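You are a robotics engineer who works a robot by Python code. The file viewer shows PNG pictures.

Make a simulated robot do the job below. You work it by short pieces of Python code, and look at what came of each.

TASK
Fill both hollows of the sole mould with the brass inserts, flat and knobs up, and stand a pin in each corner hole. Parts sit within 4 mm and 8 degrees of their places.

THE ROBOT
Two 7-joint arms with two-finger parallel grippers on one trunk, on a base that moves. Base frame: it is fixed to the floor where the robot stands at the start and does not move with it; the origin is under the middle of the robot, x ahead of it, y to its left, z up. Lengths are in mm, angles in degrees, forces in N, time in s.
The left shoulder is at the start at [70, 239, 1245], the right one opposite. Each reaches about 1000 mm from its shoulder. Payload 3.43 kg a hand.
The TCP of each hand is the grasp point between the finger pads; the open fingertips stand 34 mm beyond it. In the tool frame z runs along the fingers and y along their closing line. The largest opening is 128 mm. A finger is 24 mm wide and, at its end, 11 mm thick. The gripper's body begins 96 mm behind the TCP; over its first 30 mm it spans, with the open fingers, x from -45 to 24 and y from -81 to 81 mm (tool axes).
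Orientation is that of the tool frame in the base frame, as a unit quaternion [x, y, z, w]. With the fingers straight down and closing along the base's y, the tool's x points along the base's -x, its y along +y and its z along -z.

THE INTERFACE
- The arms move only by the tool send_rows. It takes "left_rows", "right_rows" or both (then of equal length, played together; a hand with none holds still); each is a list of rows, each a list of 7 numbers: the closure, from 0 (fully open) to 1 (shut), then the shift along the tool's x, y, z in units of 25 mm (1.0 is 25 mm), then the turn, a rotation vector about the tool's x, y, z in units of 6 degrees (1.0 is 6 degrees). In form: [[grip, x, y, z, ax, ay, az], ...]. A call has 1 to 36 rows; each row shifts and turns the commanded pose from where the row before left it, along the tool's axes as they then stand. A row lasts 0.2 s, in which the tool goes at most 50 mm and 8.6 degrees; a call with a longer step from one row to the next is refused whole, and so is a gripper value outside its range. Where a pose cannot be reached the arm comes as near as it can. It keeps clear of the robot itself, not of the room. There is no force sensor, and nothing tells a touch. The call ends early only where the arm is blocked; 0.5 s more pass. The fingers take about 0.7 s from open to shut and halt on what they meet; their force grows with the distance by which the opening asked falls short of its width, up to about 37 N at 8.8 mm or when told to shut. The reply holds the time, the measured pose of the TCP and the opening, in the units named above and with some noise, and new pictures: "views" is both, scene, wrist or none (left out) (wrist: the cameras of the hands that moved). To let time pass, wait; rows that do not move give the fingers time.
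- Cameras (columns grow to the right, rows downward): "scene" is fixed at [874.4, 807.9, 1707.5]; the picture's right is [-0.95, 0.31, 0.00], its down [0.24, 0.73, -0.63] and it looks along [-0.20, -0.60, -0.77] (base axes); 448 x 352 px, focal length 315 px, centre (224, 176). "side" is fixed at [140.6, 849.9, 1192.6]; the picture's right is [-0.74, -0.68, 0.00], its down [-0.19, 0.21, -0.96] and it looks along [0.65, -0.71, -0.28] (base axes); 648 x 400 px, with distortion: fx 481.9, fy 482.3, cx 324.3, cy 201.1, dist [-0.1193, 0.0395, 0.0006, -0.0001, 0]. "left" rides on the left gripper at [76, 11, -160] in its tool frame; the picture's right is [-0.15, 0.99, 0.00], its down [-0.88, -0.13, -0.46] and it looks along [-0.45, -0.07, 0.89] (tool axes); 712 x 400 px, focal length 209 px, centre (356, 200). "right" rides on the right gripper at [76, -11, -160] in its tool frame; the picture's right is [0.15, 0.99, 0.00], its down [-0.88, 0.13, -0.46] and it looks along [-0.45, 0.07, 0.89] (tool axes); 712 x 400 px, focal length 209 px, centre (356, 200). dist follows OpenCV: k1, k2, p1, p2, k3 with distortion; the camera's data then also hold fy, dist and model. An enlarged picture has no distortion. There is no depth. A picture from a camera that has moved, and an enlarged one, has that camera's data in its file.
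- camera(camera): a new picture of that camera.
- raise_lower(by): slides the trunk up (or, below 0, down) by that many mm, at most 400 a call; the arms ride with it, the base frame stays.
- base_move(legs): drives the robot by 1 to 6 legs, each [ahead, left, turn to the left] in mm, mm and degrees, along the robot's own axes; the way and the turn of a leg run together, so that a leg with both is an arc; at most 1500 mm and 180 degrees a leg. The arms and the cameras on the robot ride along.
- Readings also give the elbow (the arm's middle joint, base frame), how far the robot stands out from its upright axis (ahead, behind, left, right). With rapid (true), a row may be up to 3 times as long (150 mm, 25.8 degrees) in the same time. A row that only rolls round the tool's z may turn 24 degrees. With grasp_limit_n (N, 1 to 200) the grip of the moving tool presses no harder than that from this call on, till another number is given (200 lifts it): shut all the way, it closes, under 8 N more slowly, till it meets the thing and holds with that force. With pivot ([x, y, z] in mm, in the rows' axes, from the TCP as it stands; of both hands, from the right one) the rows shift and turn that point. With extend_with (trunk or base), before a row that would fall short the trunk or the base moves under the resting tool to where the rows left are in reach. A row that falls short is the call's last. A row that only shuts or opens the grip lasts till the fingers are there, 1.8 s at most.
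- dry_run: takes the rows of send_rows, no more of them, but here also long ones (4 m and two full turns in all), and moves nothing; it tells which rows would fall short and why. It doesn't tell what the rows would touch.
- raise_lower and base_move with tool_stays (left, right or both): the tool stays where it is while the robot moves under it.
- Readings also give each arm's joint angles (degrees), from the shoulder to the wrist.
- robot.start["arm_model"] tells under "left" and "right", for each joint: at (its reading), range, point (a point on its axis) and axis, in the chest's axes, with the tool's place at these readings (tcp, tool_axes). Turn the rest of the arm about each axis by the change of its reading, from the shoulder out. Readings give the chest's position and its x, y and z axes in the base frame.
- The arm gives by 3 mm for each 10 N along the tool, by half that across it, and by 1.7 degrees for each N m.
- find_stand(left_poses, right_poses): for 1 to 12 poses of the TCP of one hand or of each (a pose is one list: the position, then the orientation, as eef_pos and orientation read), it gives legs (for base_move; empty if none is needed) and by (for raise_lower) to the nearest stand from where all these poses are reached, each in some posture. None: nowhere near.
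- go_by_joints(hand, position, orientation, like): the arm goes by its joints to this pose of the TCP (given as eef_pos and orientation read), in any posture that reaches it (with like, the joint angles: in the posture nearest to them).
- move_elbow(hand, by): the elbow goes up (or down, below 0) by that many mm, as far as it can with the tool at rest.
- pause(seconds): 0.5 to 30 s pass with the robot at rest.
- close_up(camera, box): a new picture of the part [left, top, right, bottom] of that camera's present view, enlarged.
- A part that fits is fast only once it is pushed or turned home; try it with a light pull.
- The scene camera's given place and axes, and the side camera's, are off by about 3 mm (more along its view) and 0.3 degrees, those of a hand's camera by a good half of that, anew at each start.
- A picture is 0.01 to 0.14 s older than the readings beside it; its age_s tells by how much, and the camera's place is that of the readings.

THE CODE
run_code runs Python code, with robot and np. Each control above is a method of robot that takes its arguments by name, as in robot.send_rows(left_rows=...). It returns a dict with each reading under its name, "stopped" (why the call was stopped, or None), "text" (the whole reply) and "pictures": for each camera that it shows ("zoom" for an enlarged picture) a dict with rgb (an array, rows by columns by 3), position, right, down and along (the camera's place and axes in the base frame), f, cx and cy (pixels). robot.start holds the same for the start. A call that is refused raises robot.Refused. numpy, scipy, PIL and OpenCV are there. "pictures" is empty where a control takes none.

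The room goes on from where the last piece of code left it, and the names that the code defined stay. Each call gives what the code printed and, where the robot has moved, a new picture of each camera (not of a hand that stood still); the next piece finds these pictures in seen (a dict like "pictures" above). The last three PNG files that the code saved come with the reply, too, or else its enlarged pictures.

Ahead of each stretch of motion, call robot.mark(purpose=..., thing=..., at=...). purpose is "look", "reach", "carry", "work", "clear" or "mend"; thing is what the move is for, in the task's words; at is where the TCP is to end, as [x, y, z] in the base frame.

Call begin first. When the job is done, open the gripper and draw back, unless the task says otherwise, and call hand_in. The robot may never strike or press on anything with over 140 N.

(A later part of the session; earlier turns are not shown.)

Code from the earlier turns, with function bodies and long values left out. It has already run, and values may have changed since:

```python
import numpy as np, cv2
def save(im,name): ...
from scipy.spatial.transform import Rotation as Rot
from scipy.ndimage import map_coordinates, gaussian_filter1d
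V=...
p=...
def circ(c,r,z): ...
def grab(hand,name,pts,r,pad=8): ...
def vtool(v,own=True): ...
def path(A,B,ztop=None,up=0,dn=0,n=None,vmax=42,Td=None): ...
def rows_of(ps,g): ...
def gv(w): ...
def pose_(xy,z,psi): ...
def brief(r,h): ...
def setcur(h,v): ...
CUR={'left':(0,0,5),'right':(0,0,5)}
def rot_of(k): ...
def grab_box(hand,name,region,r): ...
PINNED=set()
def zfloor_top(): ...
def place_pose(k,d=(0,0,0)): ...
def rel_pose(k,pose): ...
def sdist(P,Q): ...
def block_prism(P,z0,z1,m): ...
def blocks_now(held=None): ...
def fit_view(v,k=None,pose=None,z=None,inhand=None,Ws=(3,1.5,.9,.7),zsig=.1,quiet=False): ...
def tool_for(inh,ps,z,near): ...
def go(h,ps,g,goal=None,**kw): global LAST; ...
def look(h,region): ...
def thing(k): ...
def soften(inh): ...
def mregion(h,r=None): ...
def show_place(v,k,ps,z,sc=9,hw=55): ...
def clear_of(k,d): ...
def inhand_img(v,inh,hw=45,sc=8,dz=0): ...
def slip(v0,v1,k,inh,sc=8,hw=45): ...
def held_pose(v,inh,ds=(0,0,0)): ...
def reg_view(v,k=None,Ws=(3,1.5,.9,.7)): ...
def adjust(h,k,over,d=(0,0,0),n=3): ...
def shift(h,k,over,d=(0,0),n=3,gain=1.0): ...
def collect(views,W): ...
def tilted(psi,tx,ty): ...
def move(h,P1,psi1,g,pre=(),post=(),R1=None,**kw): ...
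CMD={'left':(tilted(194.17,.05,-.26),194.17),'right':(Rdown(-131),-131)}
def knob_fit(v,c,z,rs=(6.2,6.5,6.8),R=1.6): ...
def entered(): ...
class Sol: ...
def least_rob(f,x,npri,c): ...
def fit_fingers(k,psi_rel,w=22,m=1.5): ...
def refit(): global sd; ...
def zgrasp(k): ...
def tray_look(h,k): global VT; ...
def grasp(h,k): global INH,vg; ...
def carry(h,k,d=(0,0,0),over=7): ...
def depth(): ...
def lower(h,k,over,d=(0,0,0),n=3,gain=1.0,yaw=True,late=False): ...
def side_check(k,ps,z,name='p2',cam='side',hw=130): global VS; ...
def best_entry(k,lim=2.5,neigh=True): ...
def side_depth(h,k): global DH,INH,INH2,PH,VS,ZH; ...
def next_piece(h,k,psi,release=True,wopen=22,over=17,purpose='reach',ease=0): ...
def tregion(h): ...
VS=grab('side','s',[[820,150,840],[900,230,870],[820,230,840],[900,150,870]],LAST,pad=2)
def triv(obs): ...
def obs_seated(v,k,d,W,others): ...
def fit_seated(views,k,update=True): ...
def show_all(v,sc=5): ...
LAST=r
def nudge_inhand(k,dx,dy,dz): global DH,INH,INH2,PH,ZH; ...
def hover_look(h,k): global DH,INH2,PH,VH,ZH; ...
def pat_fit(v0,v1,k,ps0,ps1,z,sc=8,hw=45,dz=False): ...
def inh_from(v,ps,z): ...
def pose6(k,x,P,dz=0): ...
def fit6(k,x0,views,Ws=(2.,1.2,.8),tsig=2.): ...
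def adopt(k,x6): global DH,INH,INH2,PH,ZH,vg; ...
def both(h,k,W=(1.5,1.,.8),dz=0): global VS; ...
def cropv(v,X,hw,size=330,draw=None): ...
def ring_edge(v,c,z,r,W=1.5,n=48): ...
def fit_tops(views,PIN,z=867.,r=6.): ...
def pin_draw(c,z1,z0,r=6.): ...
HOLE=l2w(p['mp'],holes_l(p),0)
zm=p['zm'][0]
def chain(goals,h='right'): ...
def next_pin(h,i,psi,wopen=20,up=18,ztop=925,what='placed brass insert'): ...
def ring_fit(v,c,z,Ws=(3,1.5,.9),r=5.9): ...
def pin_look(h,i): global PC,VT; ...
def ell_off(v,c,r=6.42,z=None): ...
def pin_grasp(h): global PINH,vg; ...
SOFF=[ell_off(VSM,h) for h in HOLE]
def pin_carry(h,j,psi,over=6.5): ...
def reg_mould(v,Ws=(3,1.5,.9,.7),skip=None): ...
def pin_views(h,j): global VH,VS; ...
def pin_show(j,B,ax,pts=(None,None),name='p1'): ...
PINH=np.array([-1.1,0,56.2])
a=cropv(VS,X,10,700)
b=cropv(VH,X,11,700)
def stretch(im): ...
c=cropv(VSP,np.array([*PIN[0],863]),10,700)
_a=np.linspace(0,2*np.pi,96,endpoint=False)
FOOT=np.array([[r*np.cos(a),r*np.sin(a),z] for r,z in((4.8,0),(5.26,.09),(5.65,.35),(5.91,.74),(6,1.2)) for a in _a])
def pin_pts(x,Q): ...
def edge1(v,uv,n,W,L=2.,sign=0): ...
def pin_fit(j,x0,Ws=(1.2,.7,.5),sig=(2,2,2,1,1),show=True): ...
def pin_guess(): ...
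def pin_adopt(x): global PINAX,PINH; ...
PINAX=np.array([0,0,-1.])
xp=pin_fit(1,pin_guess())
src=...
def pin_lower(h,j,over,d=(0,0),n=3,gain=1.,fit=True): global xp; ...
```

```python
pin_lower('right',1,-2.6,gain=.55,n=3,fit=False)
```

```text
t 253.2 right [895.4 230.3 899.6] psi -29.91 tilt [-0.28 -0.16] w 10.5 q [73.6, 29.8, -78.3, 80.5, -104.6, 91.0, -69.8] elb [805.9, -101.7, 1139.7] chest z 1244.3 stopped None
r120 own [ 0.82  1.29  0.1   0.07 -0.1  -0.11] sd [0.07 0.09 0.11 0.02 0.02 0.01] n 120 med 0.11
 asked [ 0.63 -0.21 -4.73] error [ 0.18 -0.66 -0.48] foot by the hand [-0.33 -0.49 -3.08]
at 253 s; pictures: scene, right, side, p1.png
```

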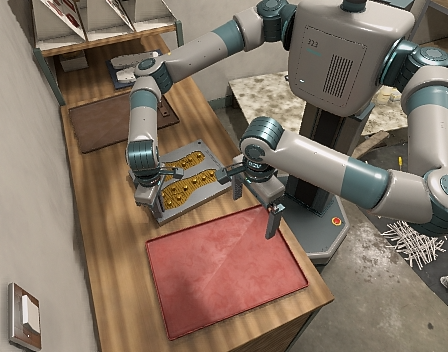

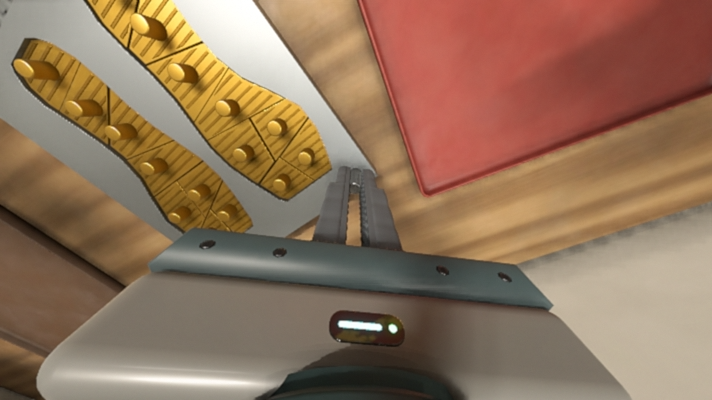

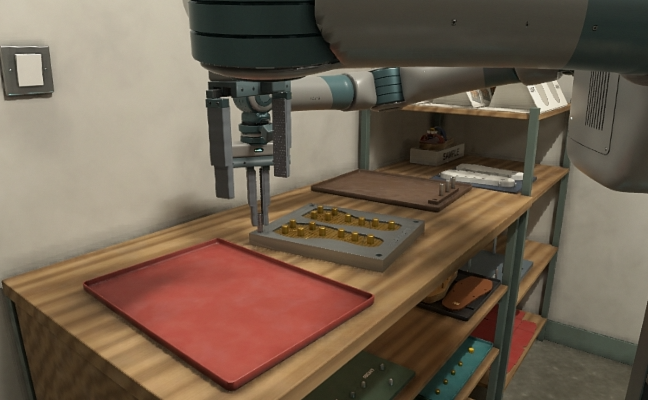

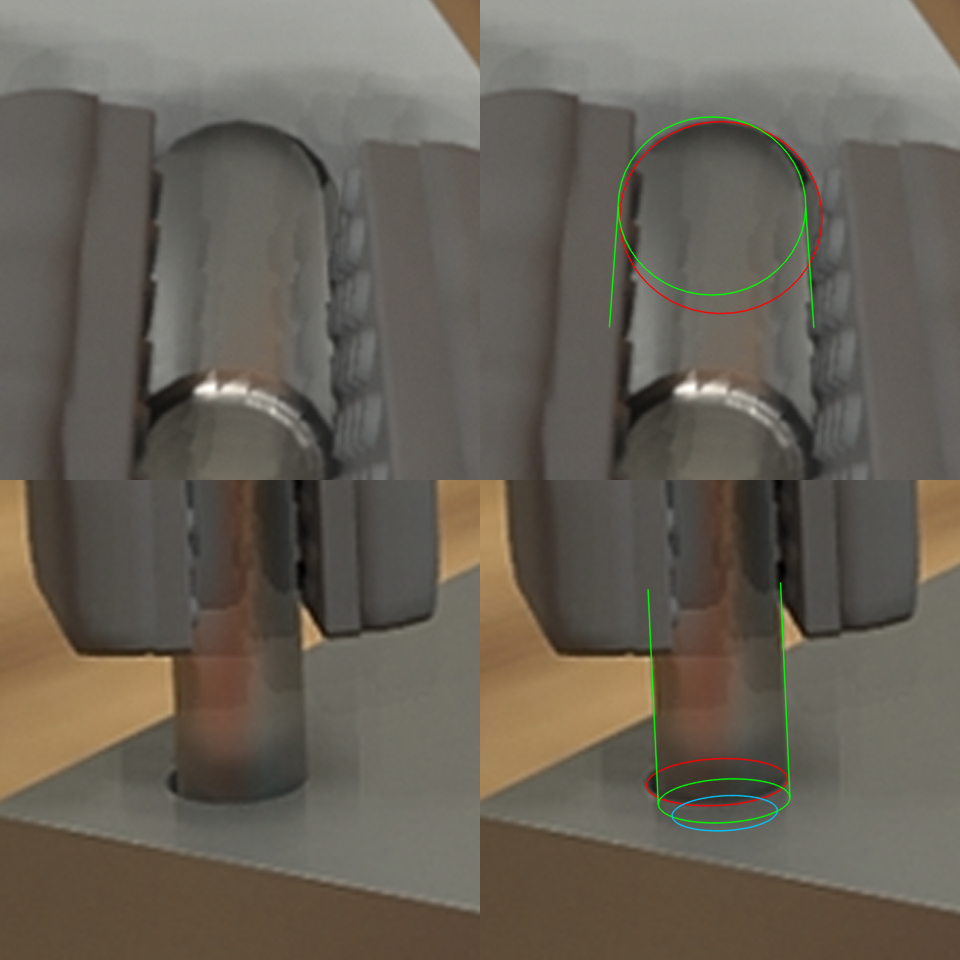

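```python
pin_lower('right',1,-14.8,n=4,fit=False)
```

```text
t 254.3 right [895.9 230.7 888.3] psi -29.91 tilt [-0.28 -0.16] w 10.5 q [72.9, 29.4, -78.7, 79.6, -105.1, 90.1, -70.2] elb [803.3, -95.6, 1135.2] chest z 1244.4 stopped None
r121 own [ 1.33 -0.22  0.76  0.09 -0.08 -0.05] sd [0.07 0.13 0.11 0.03 0.02 0.01] n 108 med 0.1
 asked [  0.33   0.49 -11.72] error [-0.06  0.52  0.97] foot by the hand [ -0.07   0.45 -13.83]
at 254 s; pictures: scene, right, side, p1.png
```

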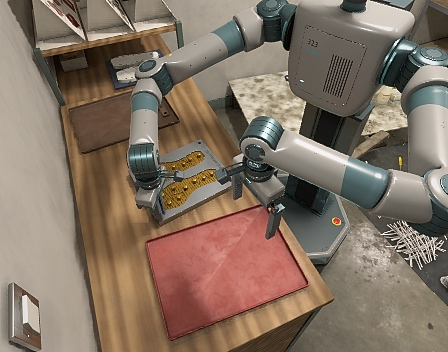

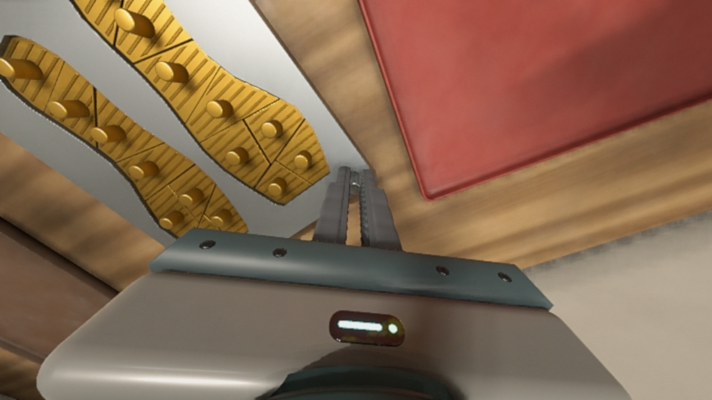

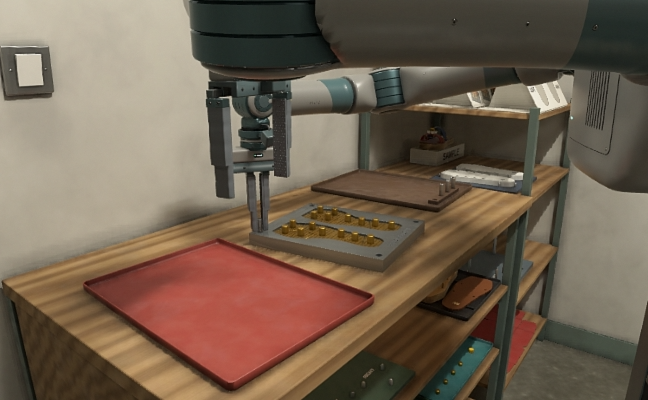

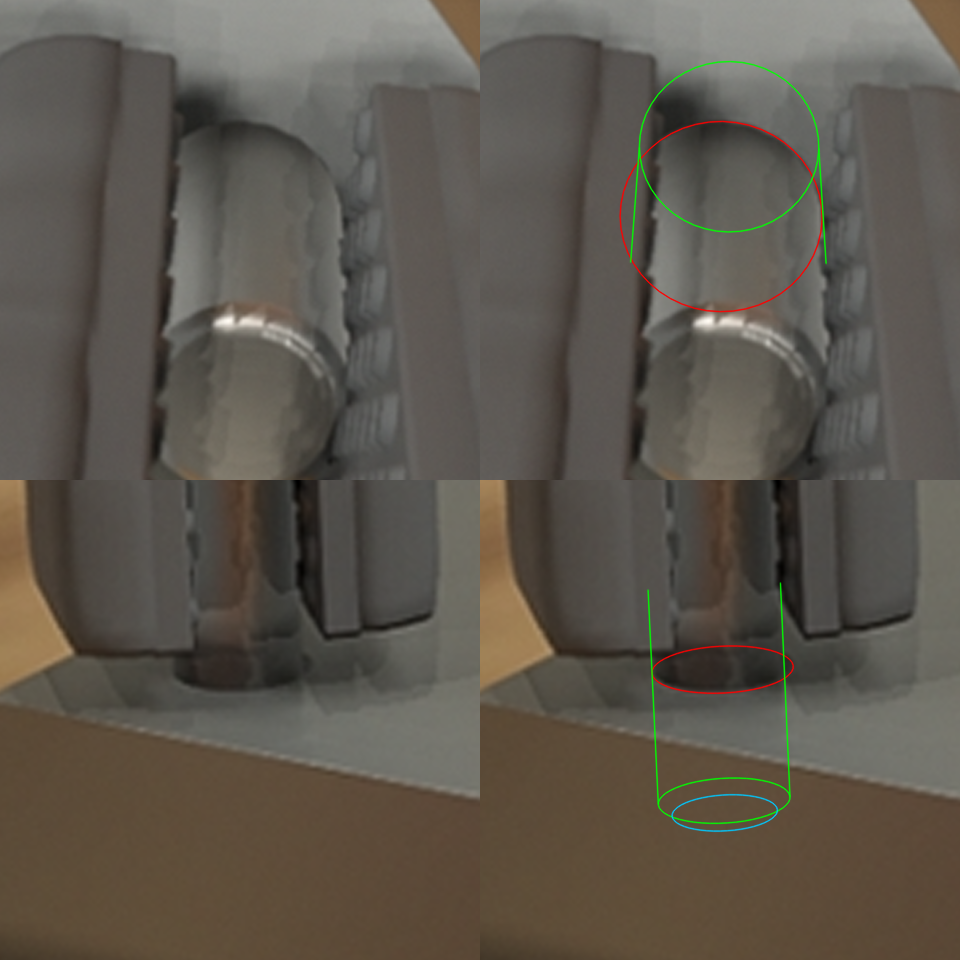

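```python
PINNED.add(1); V[VH.name]=VH
next_pin('right',1,-80,wopen=24,up=30,ztop=932,what='placed pin'); pin_look('right',1)
VSM=grab('side','sm',[np.array([*h,zm])+d for h in HOLE for d in([12,12,40],[-12,-12,-5])],LAST,pad=6); VSM.tools=[]; VSM.c=VSM.c+SOFF[1][:2]
save(cropv(VSM,np.array([*HOLE[1],zm+15]),25,500,[(circ(HOLE[1],6.4,zm),(255,0,0)),(circ(HOLE[1],6,zm-13.9+43.1),(0,255,0))]),'p2')
```

```text
t 254.9 right [895.7 233.2 886.9] psi -29.8 tilt [-0.31 -0.27] w 24.6 q [72.9, 29.2, -78.7, 79.3, -105.1, 90.0, -70.3] elb [800.6, -96.5, 1135.4] chest z 1244.3 stopped None
t 260.2 right [ 784.1 -341.8  890. ] psi -79.86 tilt [-0.38 -0.28] w 30.4 q [55.8, 104.6, -84.7, 117.2, -95.6, 61.7, -54.6] elb [553.5, -530.7, 1294.6] chest z 1246.8 stopped None
 tool [ 784.87 -341.84  889.94] pin [ 783.72 -342.67] vs plan [-0.24 -0.76] off axis [-0.97 -0.72] 70 0.9 tilt [-0.43 -0.25]
at 260 s; pictures: scene, right, side, p1.png, p2.png
```

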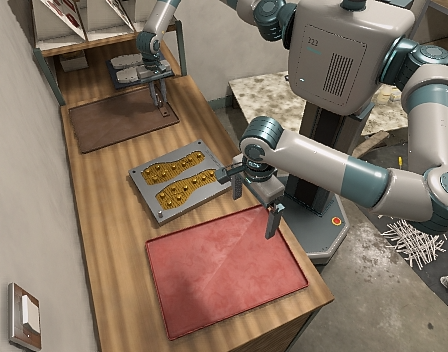

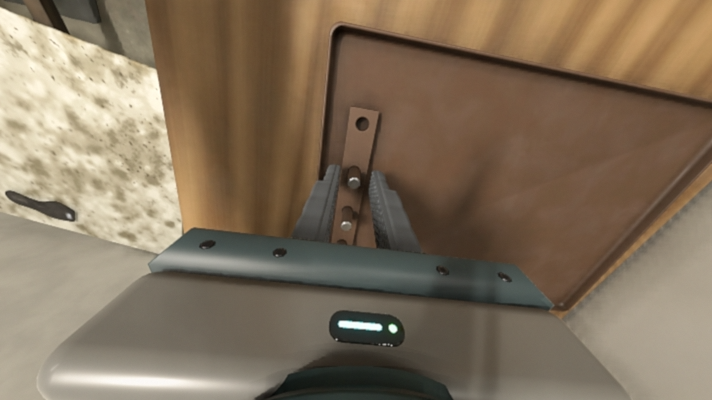

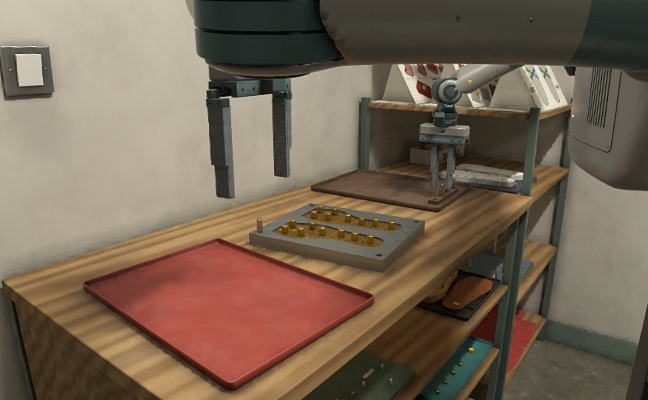

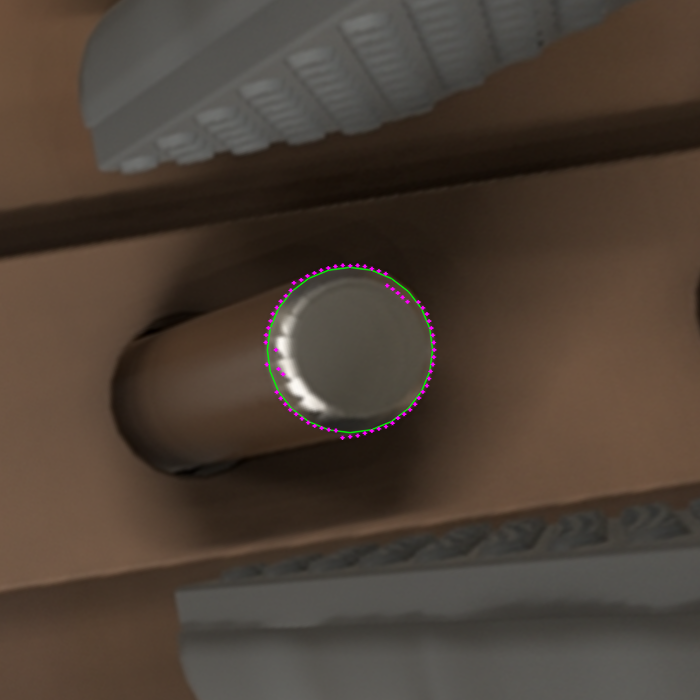

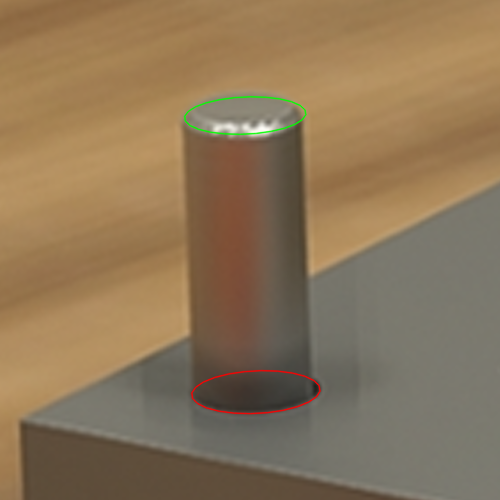

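```python
pin_grasp('right'); PINH=np.array([np.clip(PINH[0],-1,1)*.5,0,55.6]); PINAX=np.array([0,0,-1.])
pin_carry('right',0,-130,over=6); pin_views('right',0); print(pin_guess()[:3]-[*HOLE[0],zm]); xp=pin_fit(0,pin_guess(),(1.6,1.,.7,.5))
```

```text
t 261.6 right [ 781.8 -343.3  877.6] psi -79.86 tilt [ 0.03 -0.32] w 10.5 q [55.0, 104.3, -86.0, 117.2, -97.2, 59.7, -53.7] elb [557.5, -528.1, 1291.9] chest z 1246.8 stopped None
 bottom in tool [ 2.52  0.   56.03]
t 266.5 right [631.4 166.  908.1] psi -129.84 tilt [-0.21 -0.1 ] w 10.4 q [67.9, 32.9, -81.8, 129.4, -107.1, 98.3, 74.8] elb [796.0, -128.5, 1106.6] chest z 1244.7 stopped None
r124 own [-0.06 -1.55 -0.39  0.02 -0.03  0.03] sd [0.08 0.13 0.08 0.02 0.01 0.01] n 169 med 0.21
[0.52535048 4.3595692  7.32386598]
 pin foot off hole [1.03 3.04 5.58] lean [0.42 0.08] sd [0.09 0.2  0.1  0.71 0.84] n [9, 43] med 0.74
at 267 s; pictures: scene, right, side, p1.png
```

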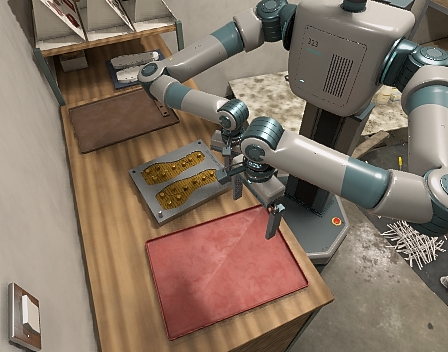

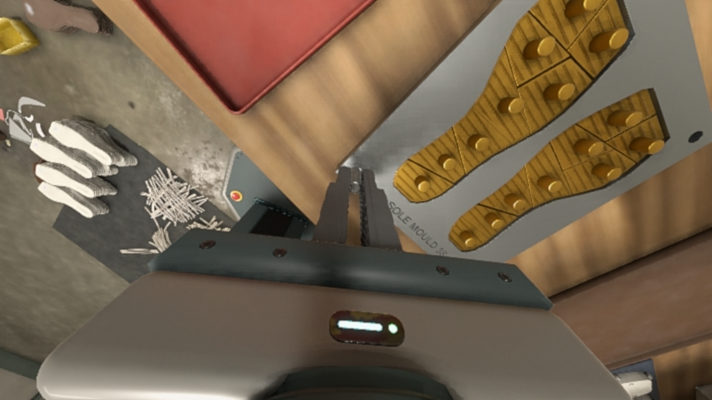

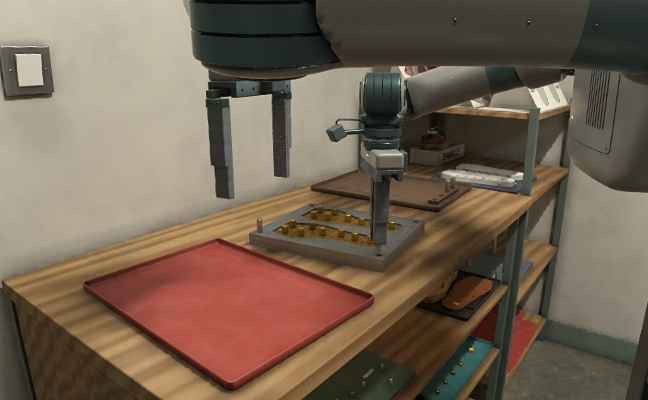

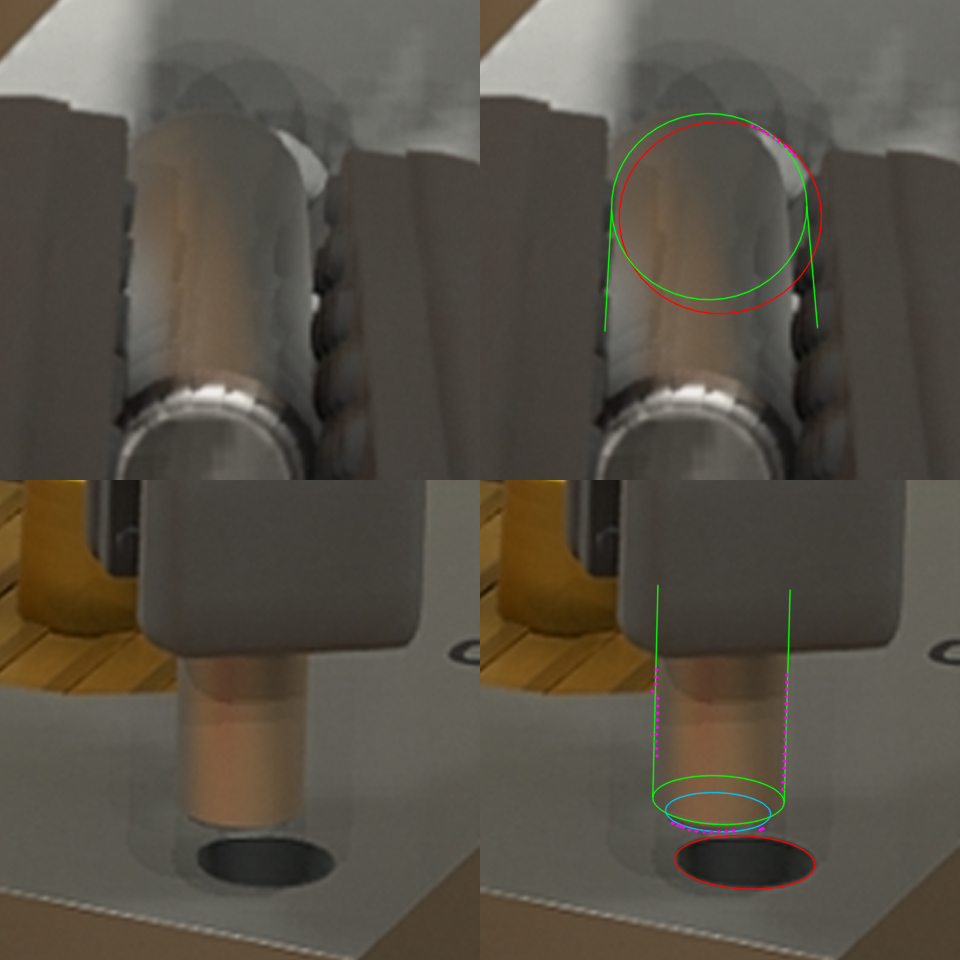

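```python
s_=open('model22.py').read()
s_=s_.replace("sig=(2,2,2,1,1),show=True)","sig=(2,.12,2,1,.4),show=True,hand=True)").replace("ok&=good;","ok&=good&(hand or v is VS);").replace("+[(y-x0)/sig])","+[np.r_[(y-x0)[:3]@RT,(y-x0)[3:]@RT[:2,:2]]/sig])").replace("x=np.array(x0,float); zm","RT=vtool(VH)[1]; x=np.array(x0,float); zm")
open('model22.py','w').write(s_); exec(s_)
PINH[1]=.03; xp=pin_fit(0,pin_guess(),(1.6,1.,.7,.5),hand=False); P_,R_=vtool(VH); print(R_.T@(xp[:3]-P_))
```

```text
pin foot off hole [0.35 4.1  6.08] lean [ 0.12 -0.08] sd [0.09 0.12 0.08 0.41 0.5 ] n [0, 43] med 0.58
[1.93559317e-01 3.34762631e-02 5.68397114e+01]
at 267 s; pictures: p1.png
```

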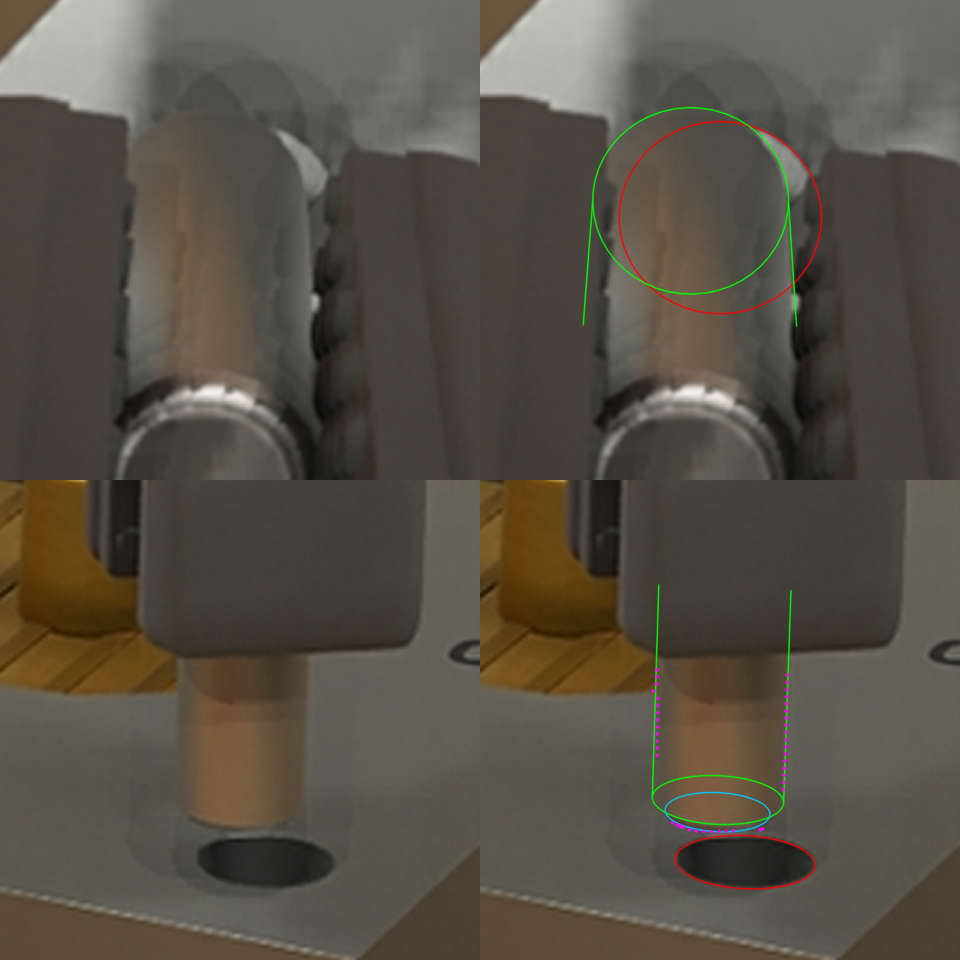

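```python
pin_adopt(xp)
s_=open('model23.py').read().replace("sig=(.4,.4,.4,.7,.7))","sig=(.3,.12,.3,.5,.3))"); open('model23.py','w').write(s_); exec(s_)
pin_lower('right',0,1.8)
```

```text
in hand [1.900e-01 3.000e-02 5.684e+01] [-0.03  0.04]
t 267.5 right [634.  160.7 904.4] psi -129.95 tilt [-0.15  0.06] w 10.4 q [67.3, 33.6, -82.0, 129.8, -107.9, 98.0, 74.6] elb [793.0, -136.8, 1108.7] chest z 1244.7 stopped None
r125 own [-0.06 -1.18 -0.28 -0.08 -0.06 -0.01] sd [0.09 0.13 0.08 0.02 0.02 0.01] n 157 med 0.21
 asked [-0.35 -4.1  -4.28] error [ 0.88 -0.84 -0.54] foot by the hand [ 0.91 -0.85  1.26]
 pin foot off hole [ 0.76 -0.89  1.25] lean [0.26 0.11] sd [0.06 0.08 0.19 0.31 0.36] n [12, 26] med 0.54
at 267 s; pictures: scene, right, side, p1.png
```

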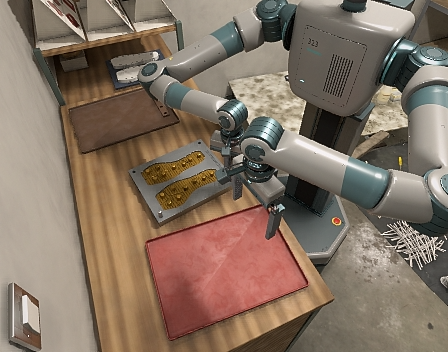

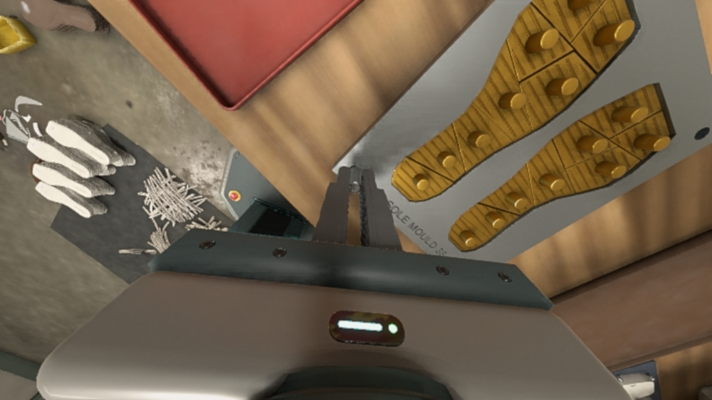

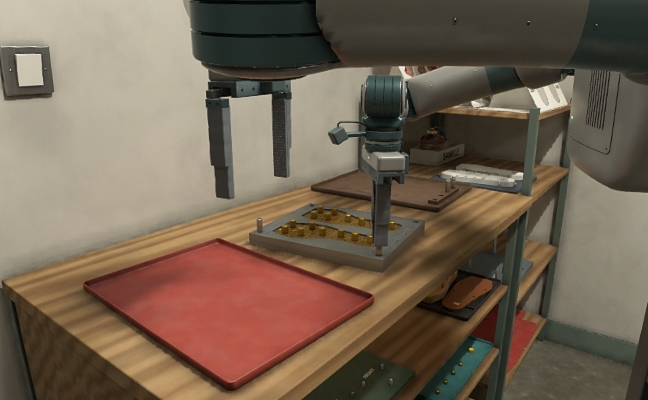

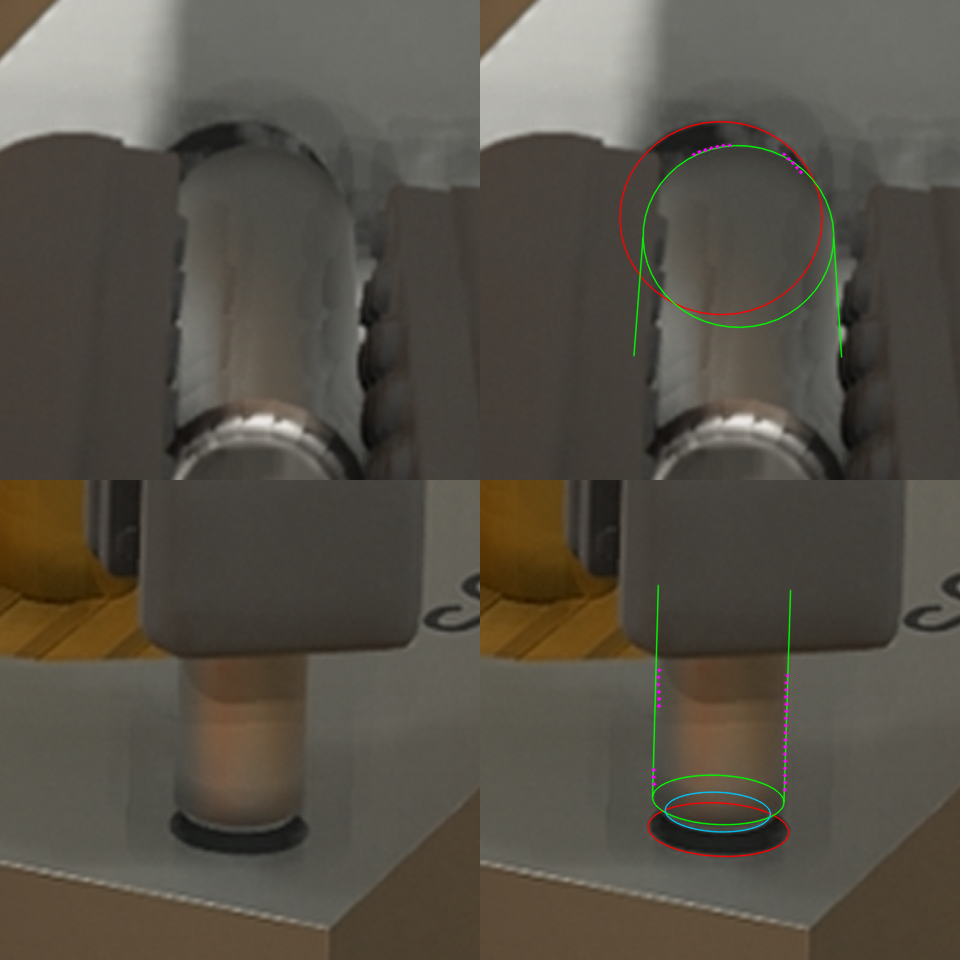

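```python
pin_adopt(xp); pin_lower('right',0,-2.6,gain=.72,n=4,fit=False)
```

```text
in hand [ 0.07 -0.06 56.85] [0.22 0.04]
t 268.5 right [632.8 161.  900.5] psi -129.84 tilt [-0.15  0.06] w 10.4 q [66.9, 33.6, -82.3, 129.6, -108.4, 97.8, 74.4] elb [794.1, -134.2, 1100.7] chest z 1244.7 stopped None
r126 own [-0.18 -2.15 -1.61 -0.01  0.   -0.  ] sd [0.09 0.13 0.09 0.02 0.02 0.01] n 146 med 0.14
 asked [-0.55  0.64 -3.85] error [ 0.   -0.15  0.14] foot by the hand [ 0.17 -0.34 -2.46]
at 268 s; pictures: scene, right, side, p1.png
```

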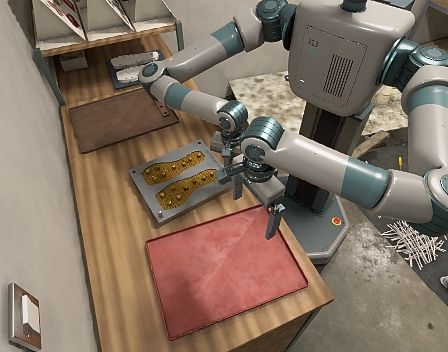

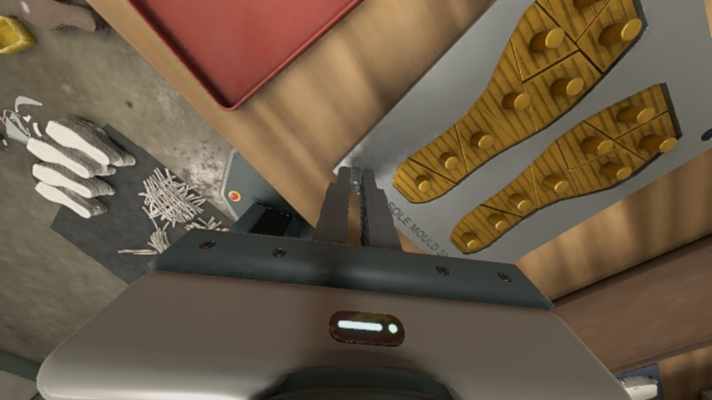

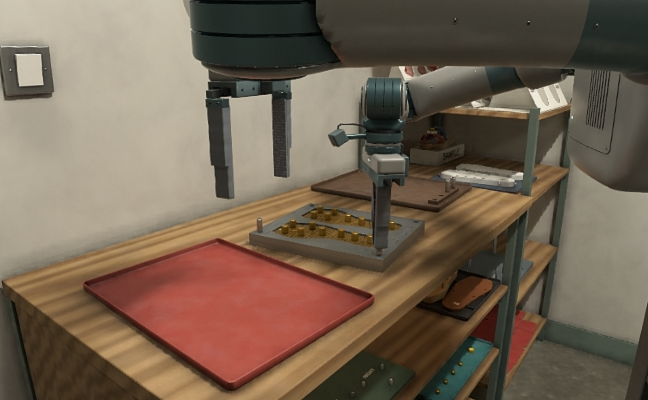

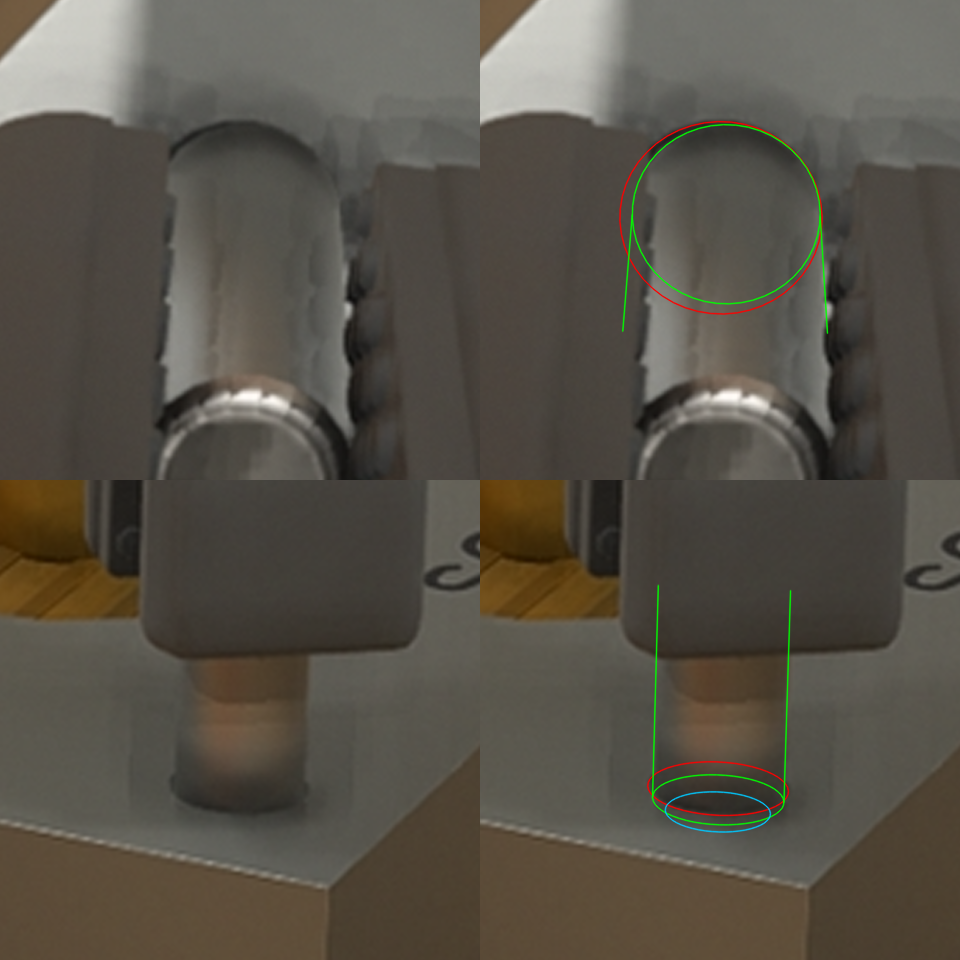

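```python
pin_lower('right',0,-14.8,n=4,fit=False)
```

```text
t 269.5 right [632.  161.1 888.5] psi -129.84 tilt [-0.15  0.06] w 10.4 q [65.8, 33.6, -83.0, 129.1, -110.0, 97.1, 73.9] elb [791.0, -138.0, 1093.4] chest z 1244.7 stopped None
r127 own [ 0.13 -2.65 -0.96 -0.02 -0.07 -0.02] sd [0.1  0.12 0.1  0.02 0.02 0.01] n 129 med 0.13
 asked [ -0.17   0.34 -12.34] error [-0.3  -0.41  0.99] foot by the hand [ -0.28  -0.39 -13.81]
at 269 s; pictures: scene, right, side, p1.png
```

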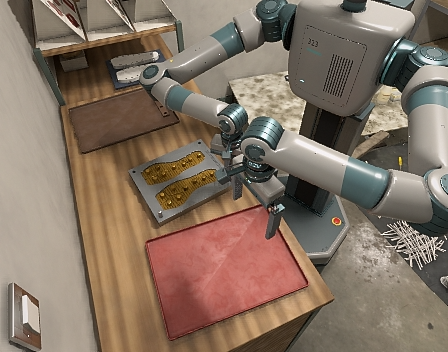

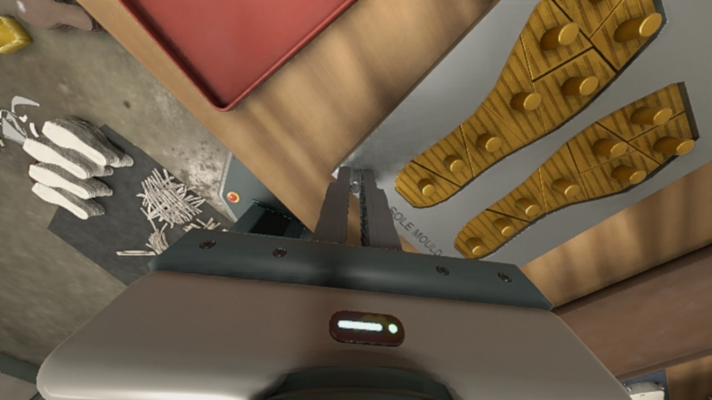

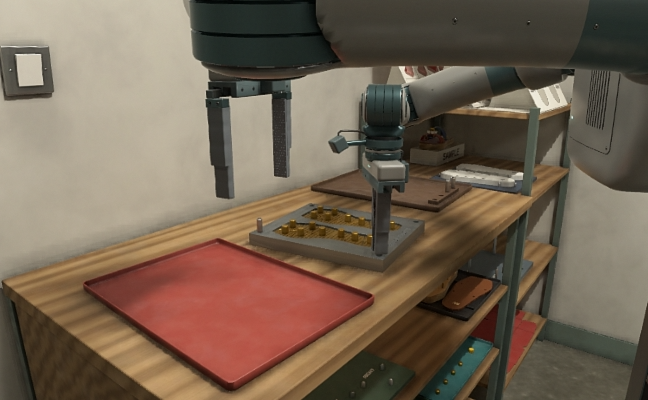

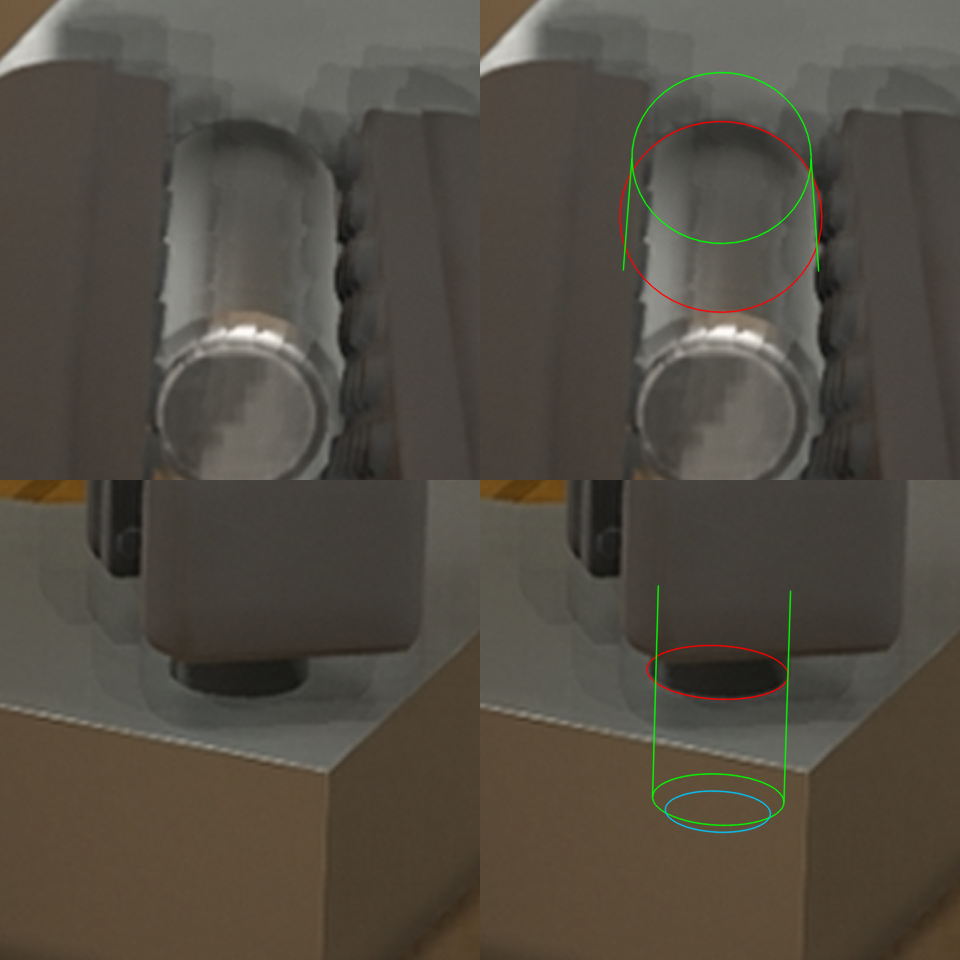

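```python
PINNED.add(0); V[VH.name]=VH
next_pin('right',2,-88,wopen=24,up=30,ztop=932,what='placed pin'); pin_look('right',2)
VSM=grab('side','sm',[np.array([*h,zm])+d for h in HOLE for d in([12,12,40],[-12,-12,-5])],LAST,pad=6); VSM.tools=[]; VSM.c=VSM.c+SOFF[1][:2]
save(np.hstack([cropv(VSM,np.array([*HOLE[j],zm+15]),25,450,[(circ(HOLE[j],6.4,zm),(255,0,0)),(circ(HOLE[j],6,zm-13.9+43.1),(0,255,0))]) for j in sorted(PINNED)]),'p2')
```

```text
t 270.0 right [631.4 161.5 888. ] psi -129.84 tilt [-0.2   0.16] w 24.2 q [65.7, 33.7, -83.0, 129.1, -110.1, 97.0, 73.8] elb [792.3, -136.6, 1095.4] chest z 1244.6 stopped None
t 274.8 right [ 788.8 -391.7  889. ] psi -87.89 tilt [-0.24 -0.25] w 30.4 q [60.9, 107.3, -90.7, 111.6, -92.8, 60.4, -55.9] elb [533.8, -537.1, 1294.1] chest z 1247.5 stopped None
 tool [ 789.12 -392.52  889.03] pin [ 790.74 -392.38] vs plan [-0.83 -0.96] off axis [1.71 0.2 ] 70 0.92 tilt [-0.21 -0.14]
at 275 s; pictures: scene, right, side, p1.png, p2.png
```

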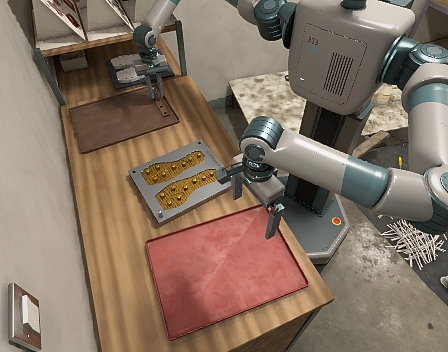

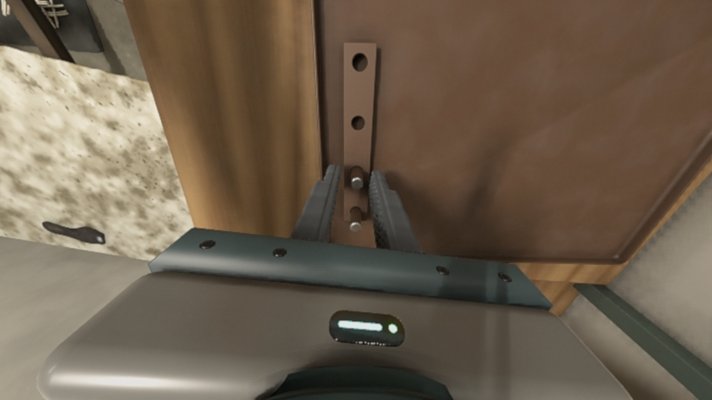

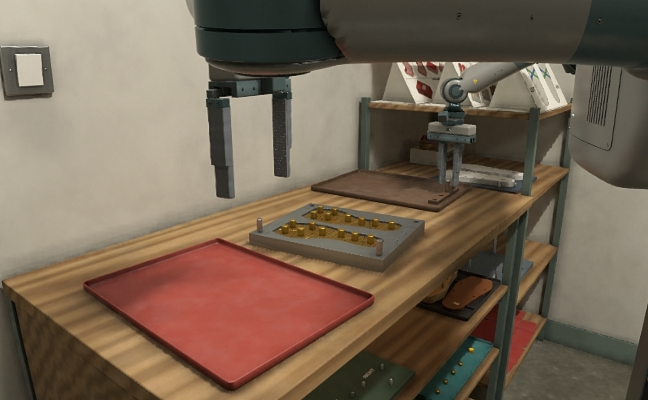

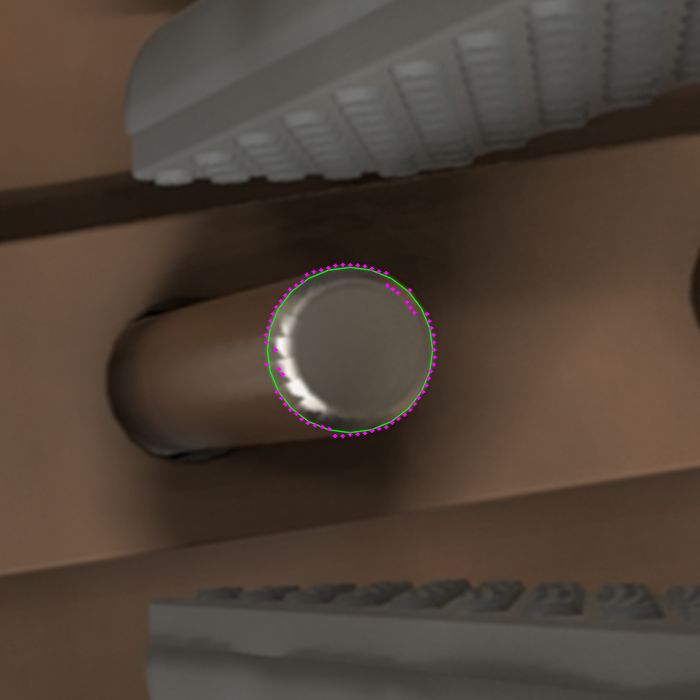

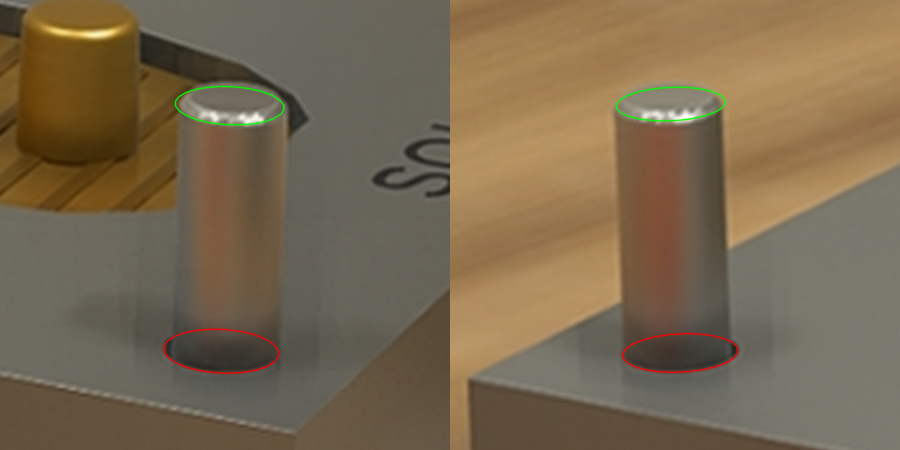

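```python
pin_grasp('right'); PINH=np.array([0,0,56.2]); PINAX=np.array([0,0,-1.])
pin_carry('right',2,-88,over=6); pin_views('right',2); print(pin_guess()[:3]-[*HOLE[2],zm]); xp=pin_fit(2,pin_guess(),(1.6,1.,.7,.5),hand=False); P_,R_=vtool(VH); print(R_.T@(xp[:3]-P_))
```

```text
t 276.5 right [ 793.3 -392.   878. ] psi -88.06 tilt [-0.4  -0.25] w 10.7 q [60.3, 106.2, -91.6, 110.4, -93.0, 59.2, -56.0] elb [541.5, -535.3, 1290.0] chest z 1247.5 stopped None
 bottom in tool [-0.65  0.   56.99]
t 280.4 right [951.5  13.2 906.7] psi -88.06 tilt [0. 0.] w 10.7 q [70.6, 54.9, -75.6, 91.3, -101.3, 88.2, -25.8] elb [780.9, -284.5, 1158.9] chest z 1243.0 stopped None
r130 own [ 0.85 -0.65 -1.25  0.01 -0.02 -0.11] sd [0.1  0.11 0.11 0.02 0.02 0.01] n 117 med 0.28
[0.77391756 0.41929032 4.69341954]
 pin foot off hole [0.78 0.46 4.62] lean [-0.06  0.01] sd [0.12 0.16 0.08 0.38 0.61] n [0, 51] med 0.3
[3.99904936e-02 6.10198713e-03 5.62774258e+01]
at 280 s; pictures: scene, right, side, p1.png
```

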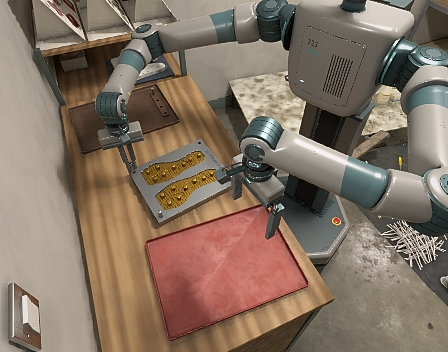

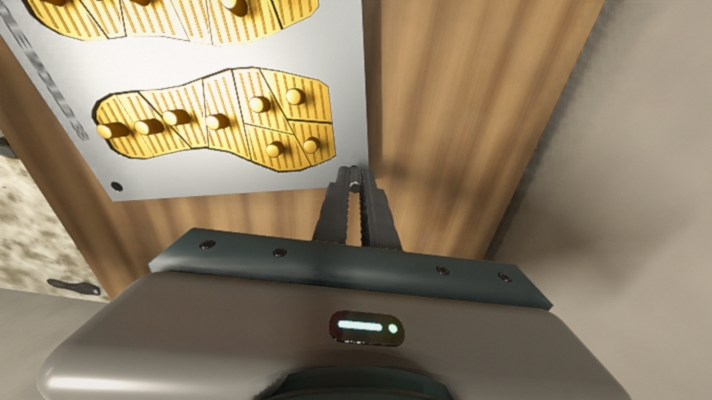

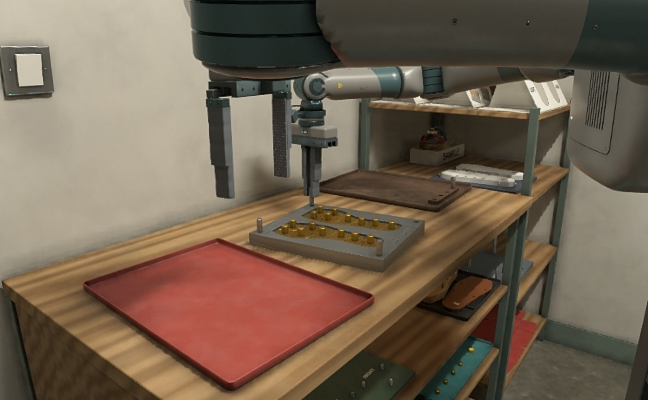

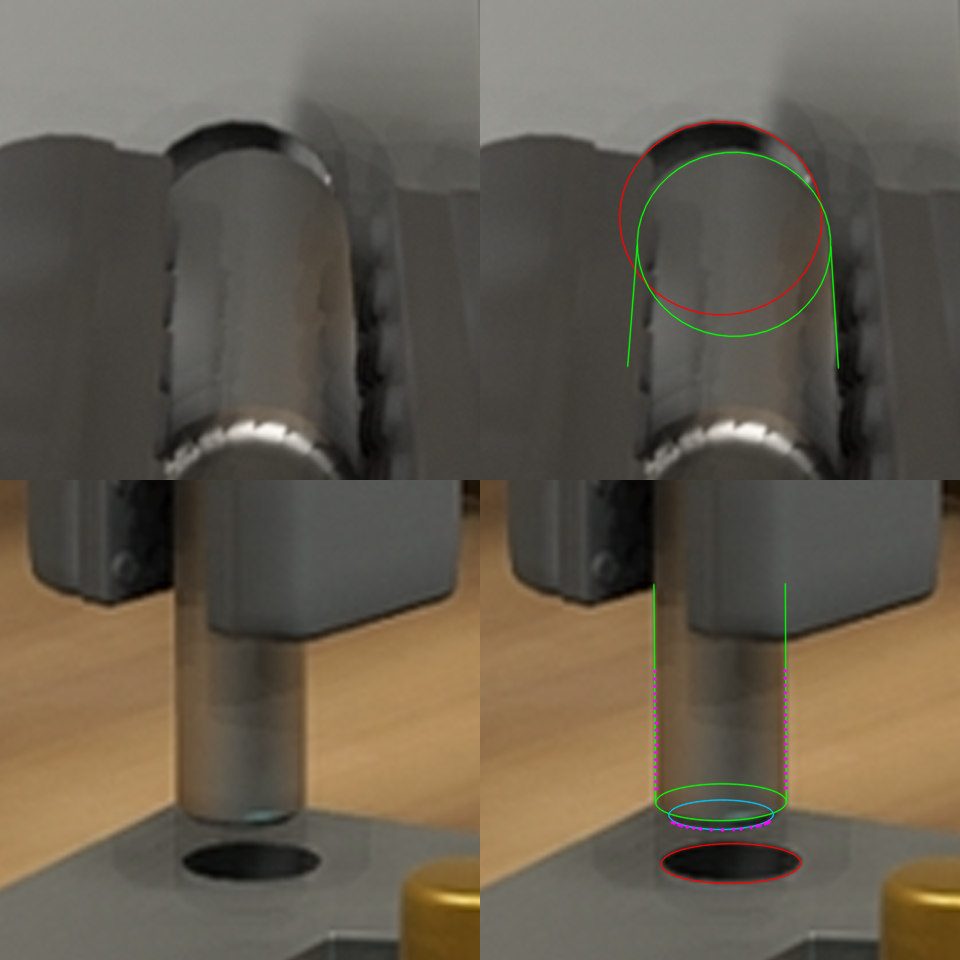

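```python
pin_adopt(xp); xp=pin_fit(2,pin_guess(),(.7,.5),sig=(.5,.12,.5,.5,.3),show=False); pin_adopt(xp); pin_lower('right',2,1.3,gain=.7)
```

```text
in hand [4.000e-02 1.000e-02 5.628e+01] [0.08 0.01]
 pin foot off hole [0.65 0.58 4.65] lean [-0.1  -0.08] sd [0.06 0.05 0.05 0.28 0.4 ] n [15, 51] med 0.18
 in hand [ 0.17 -0.12 56.24] [-0.   -0.04]
t 281.5 right [951.   12.1 904.2] psi -88.06 tilt [0. 0.] w 10.7 q [70.3, 55.0, -75.7, 91.4, -101.5, 88.0, -25.7] elb [783.7, -285.0, 1159.7] chest z 1243.0 stopped None
r131 own [ 1.17 -0.76 -1.16  0.1  -0.04  0.01] sd [0.09 0.11 0.11 0.02 0.02 0.01] n 117 med 0.26
 asked [-0.45 -0.41 -3.35] error [-0.58 -0.35  0.06] foot by the hand [-0.39 -0.2   1.36]
 pin foot off hole [-0.33 -0.18  1.32] lean [-0.13 -0.19] sd [0.07 0.08 0.24 0.28 0.42] n [18, 32] med 0.65
at 282 s; pictures: scene, right, side, p1.png
```

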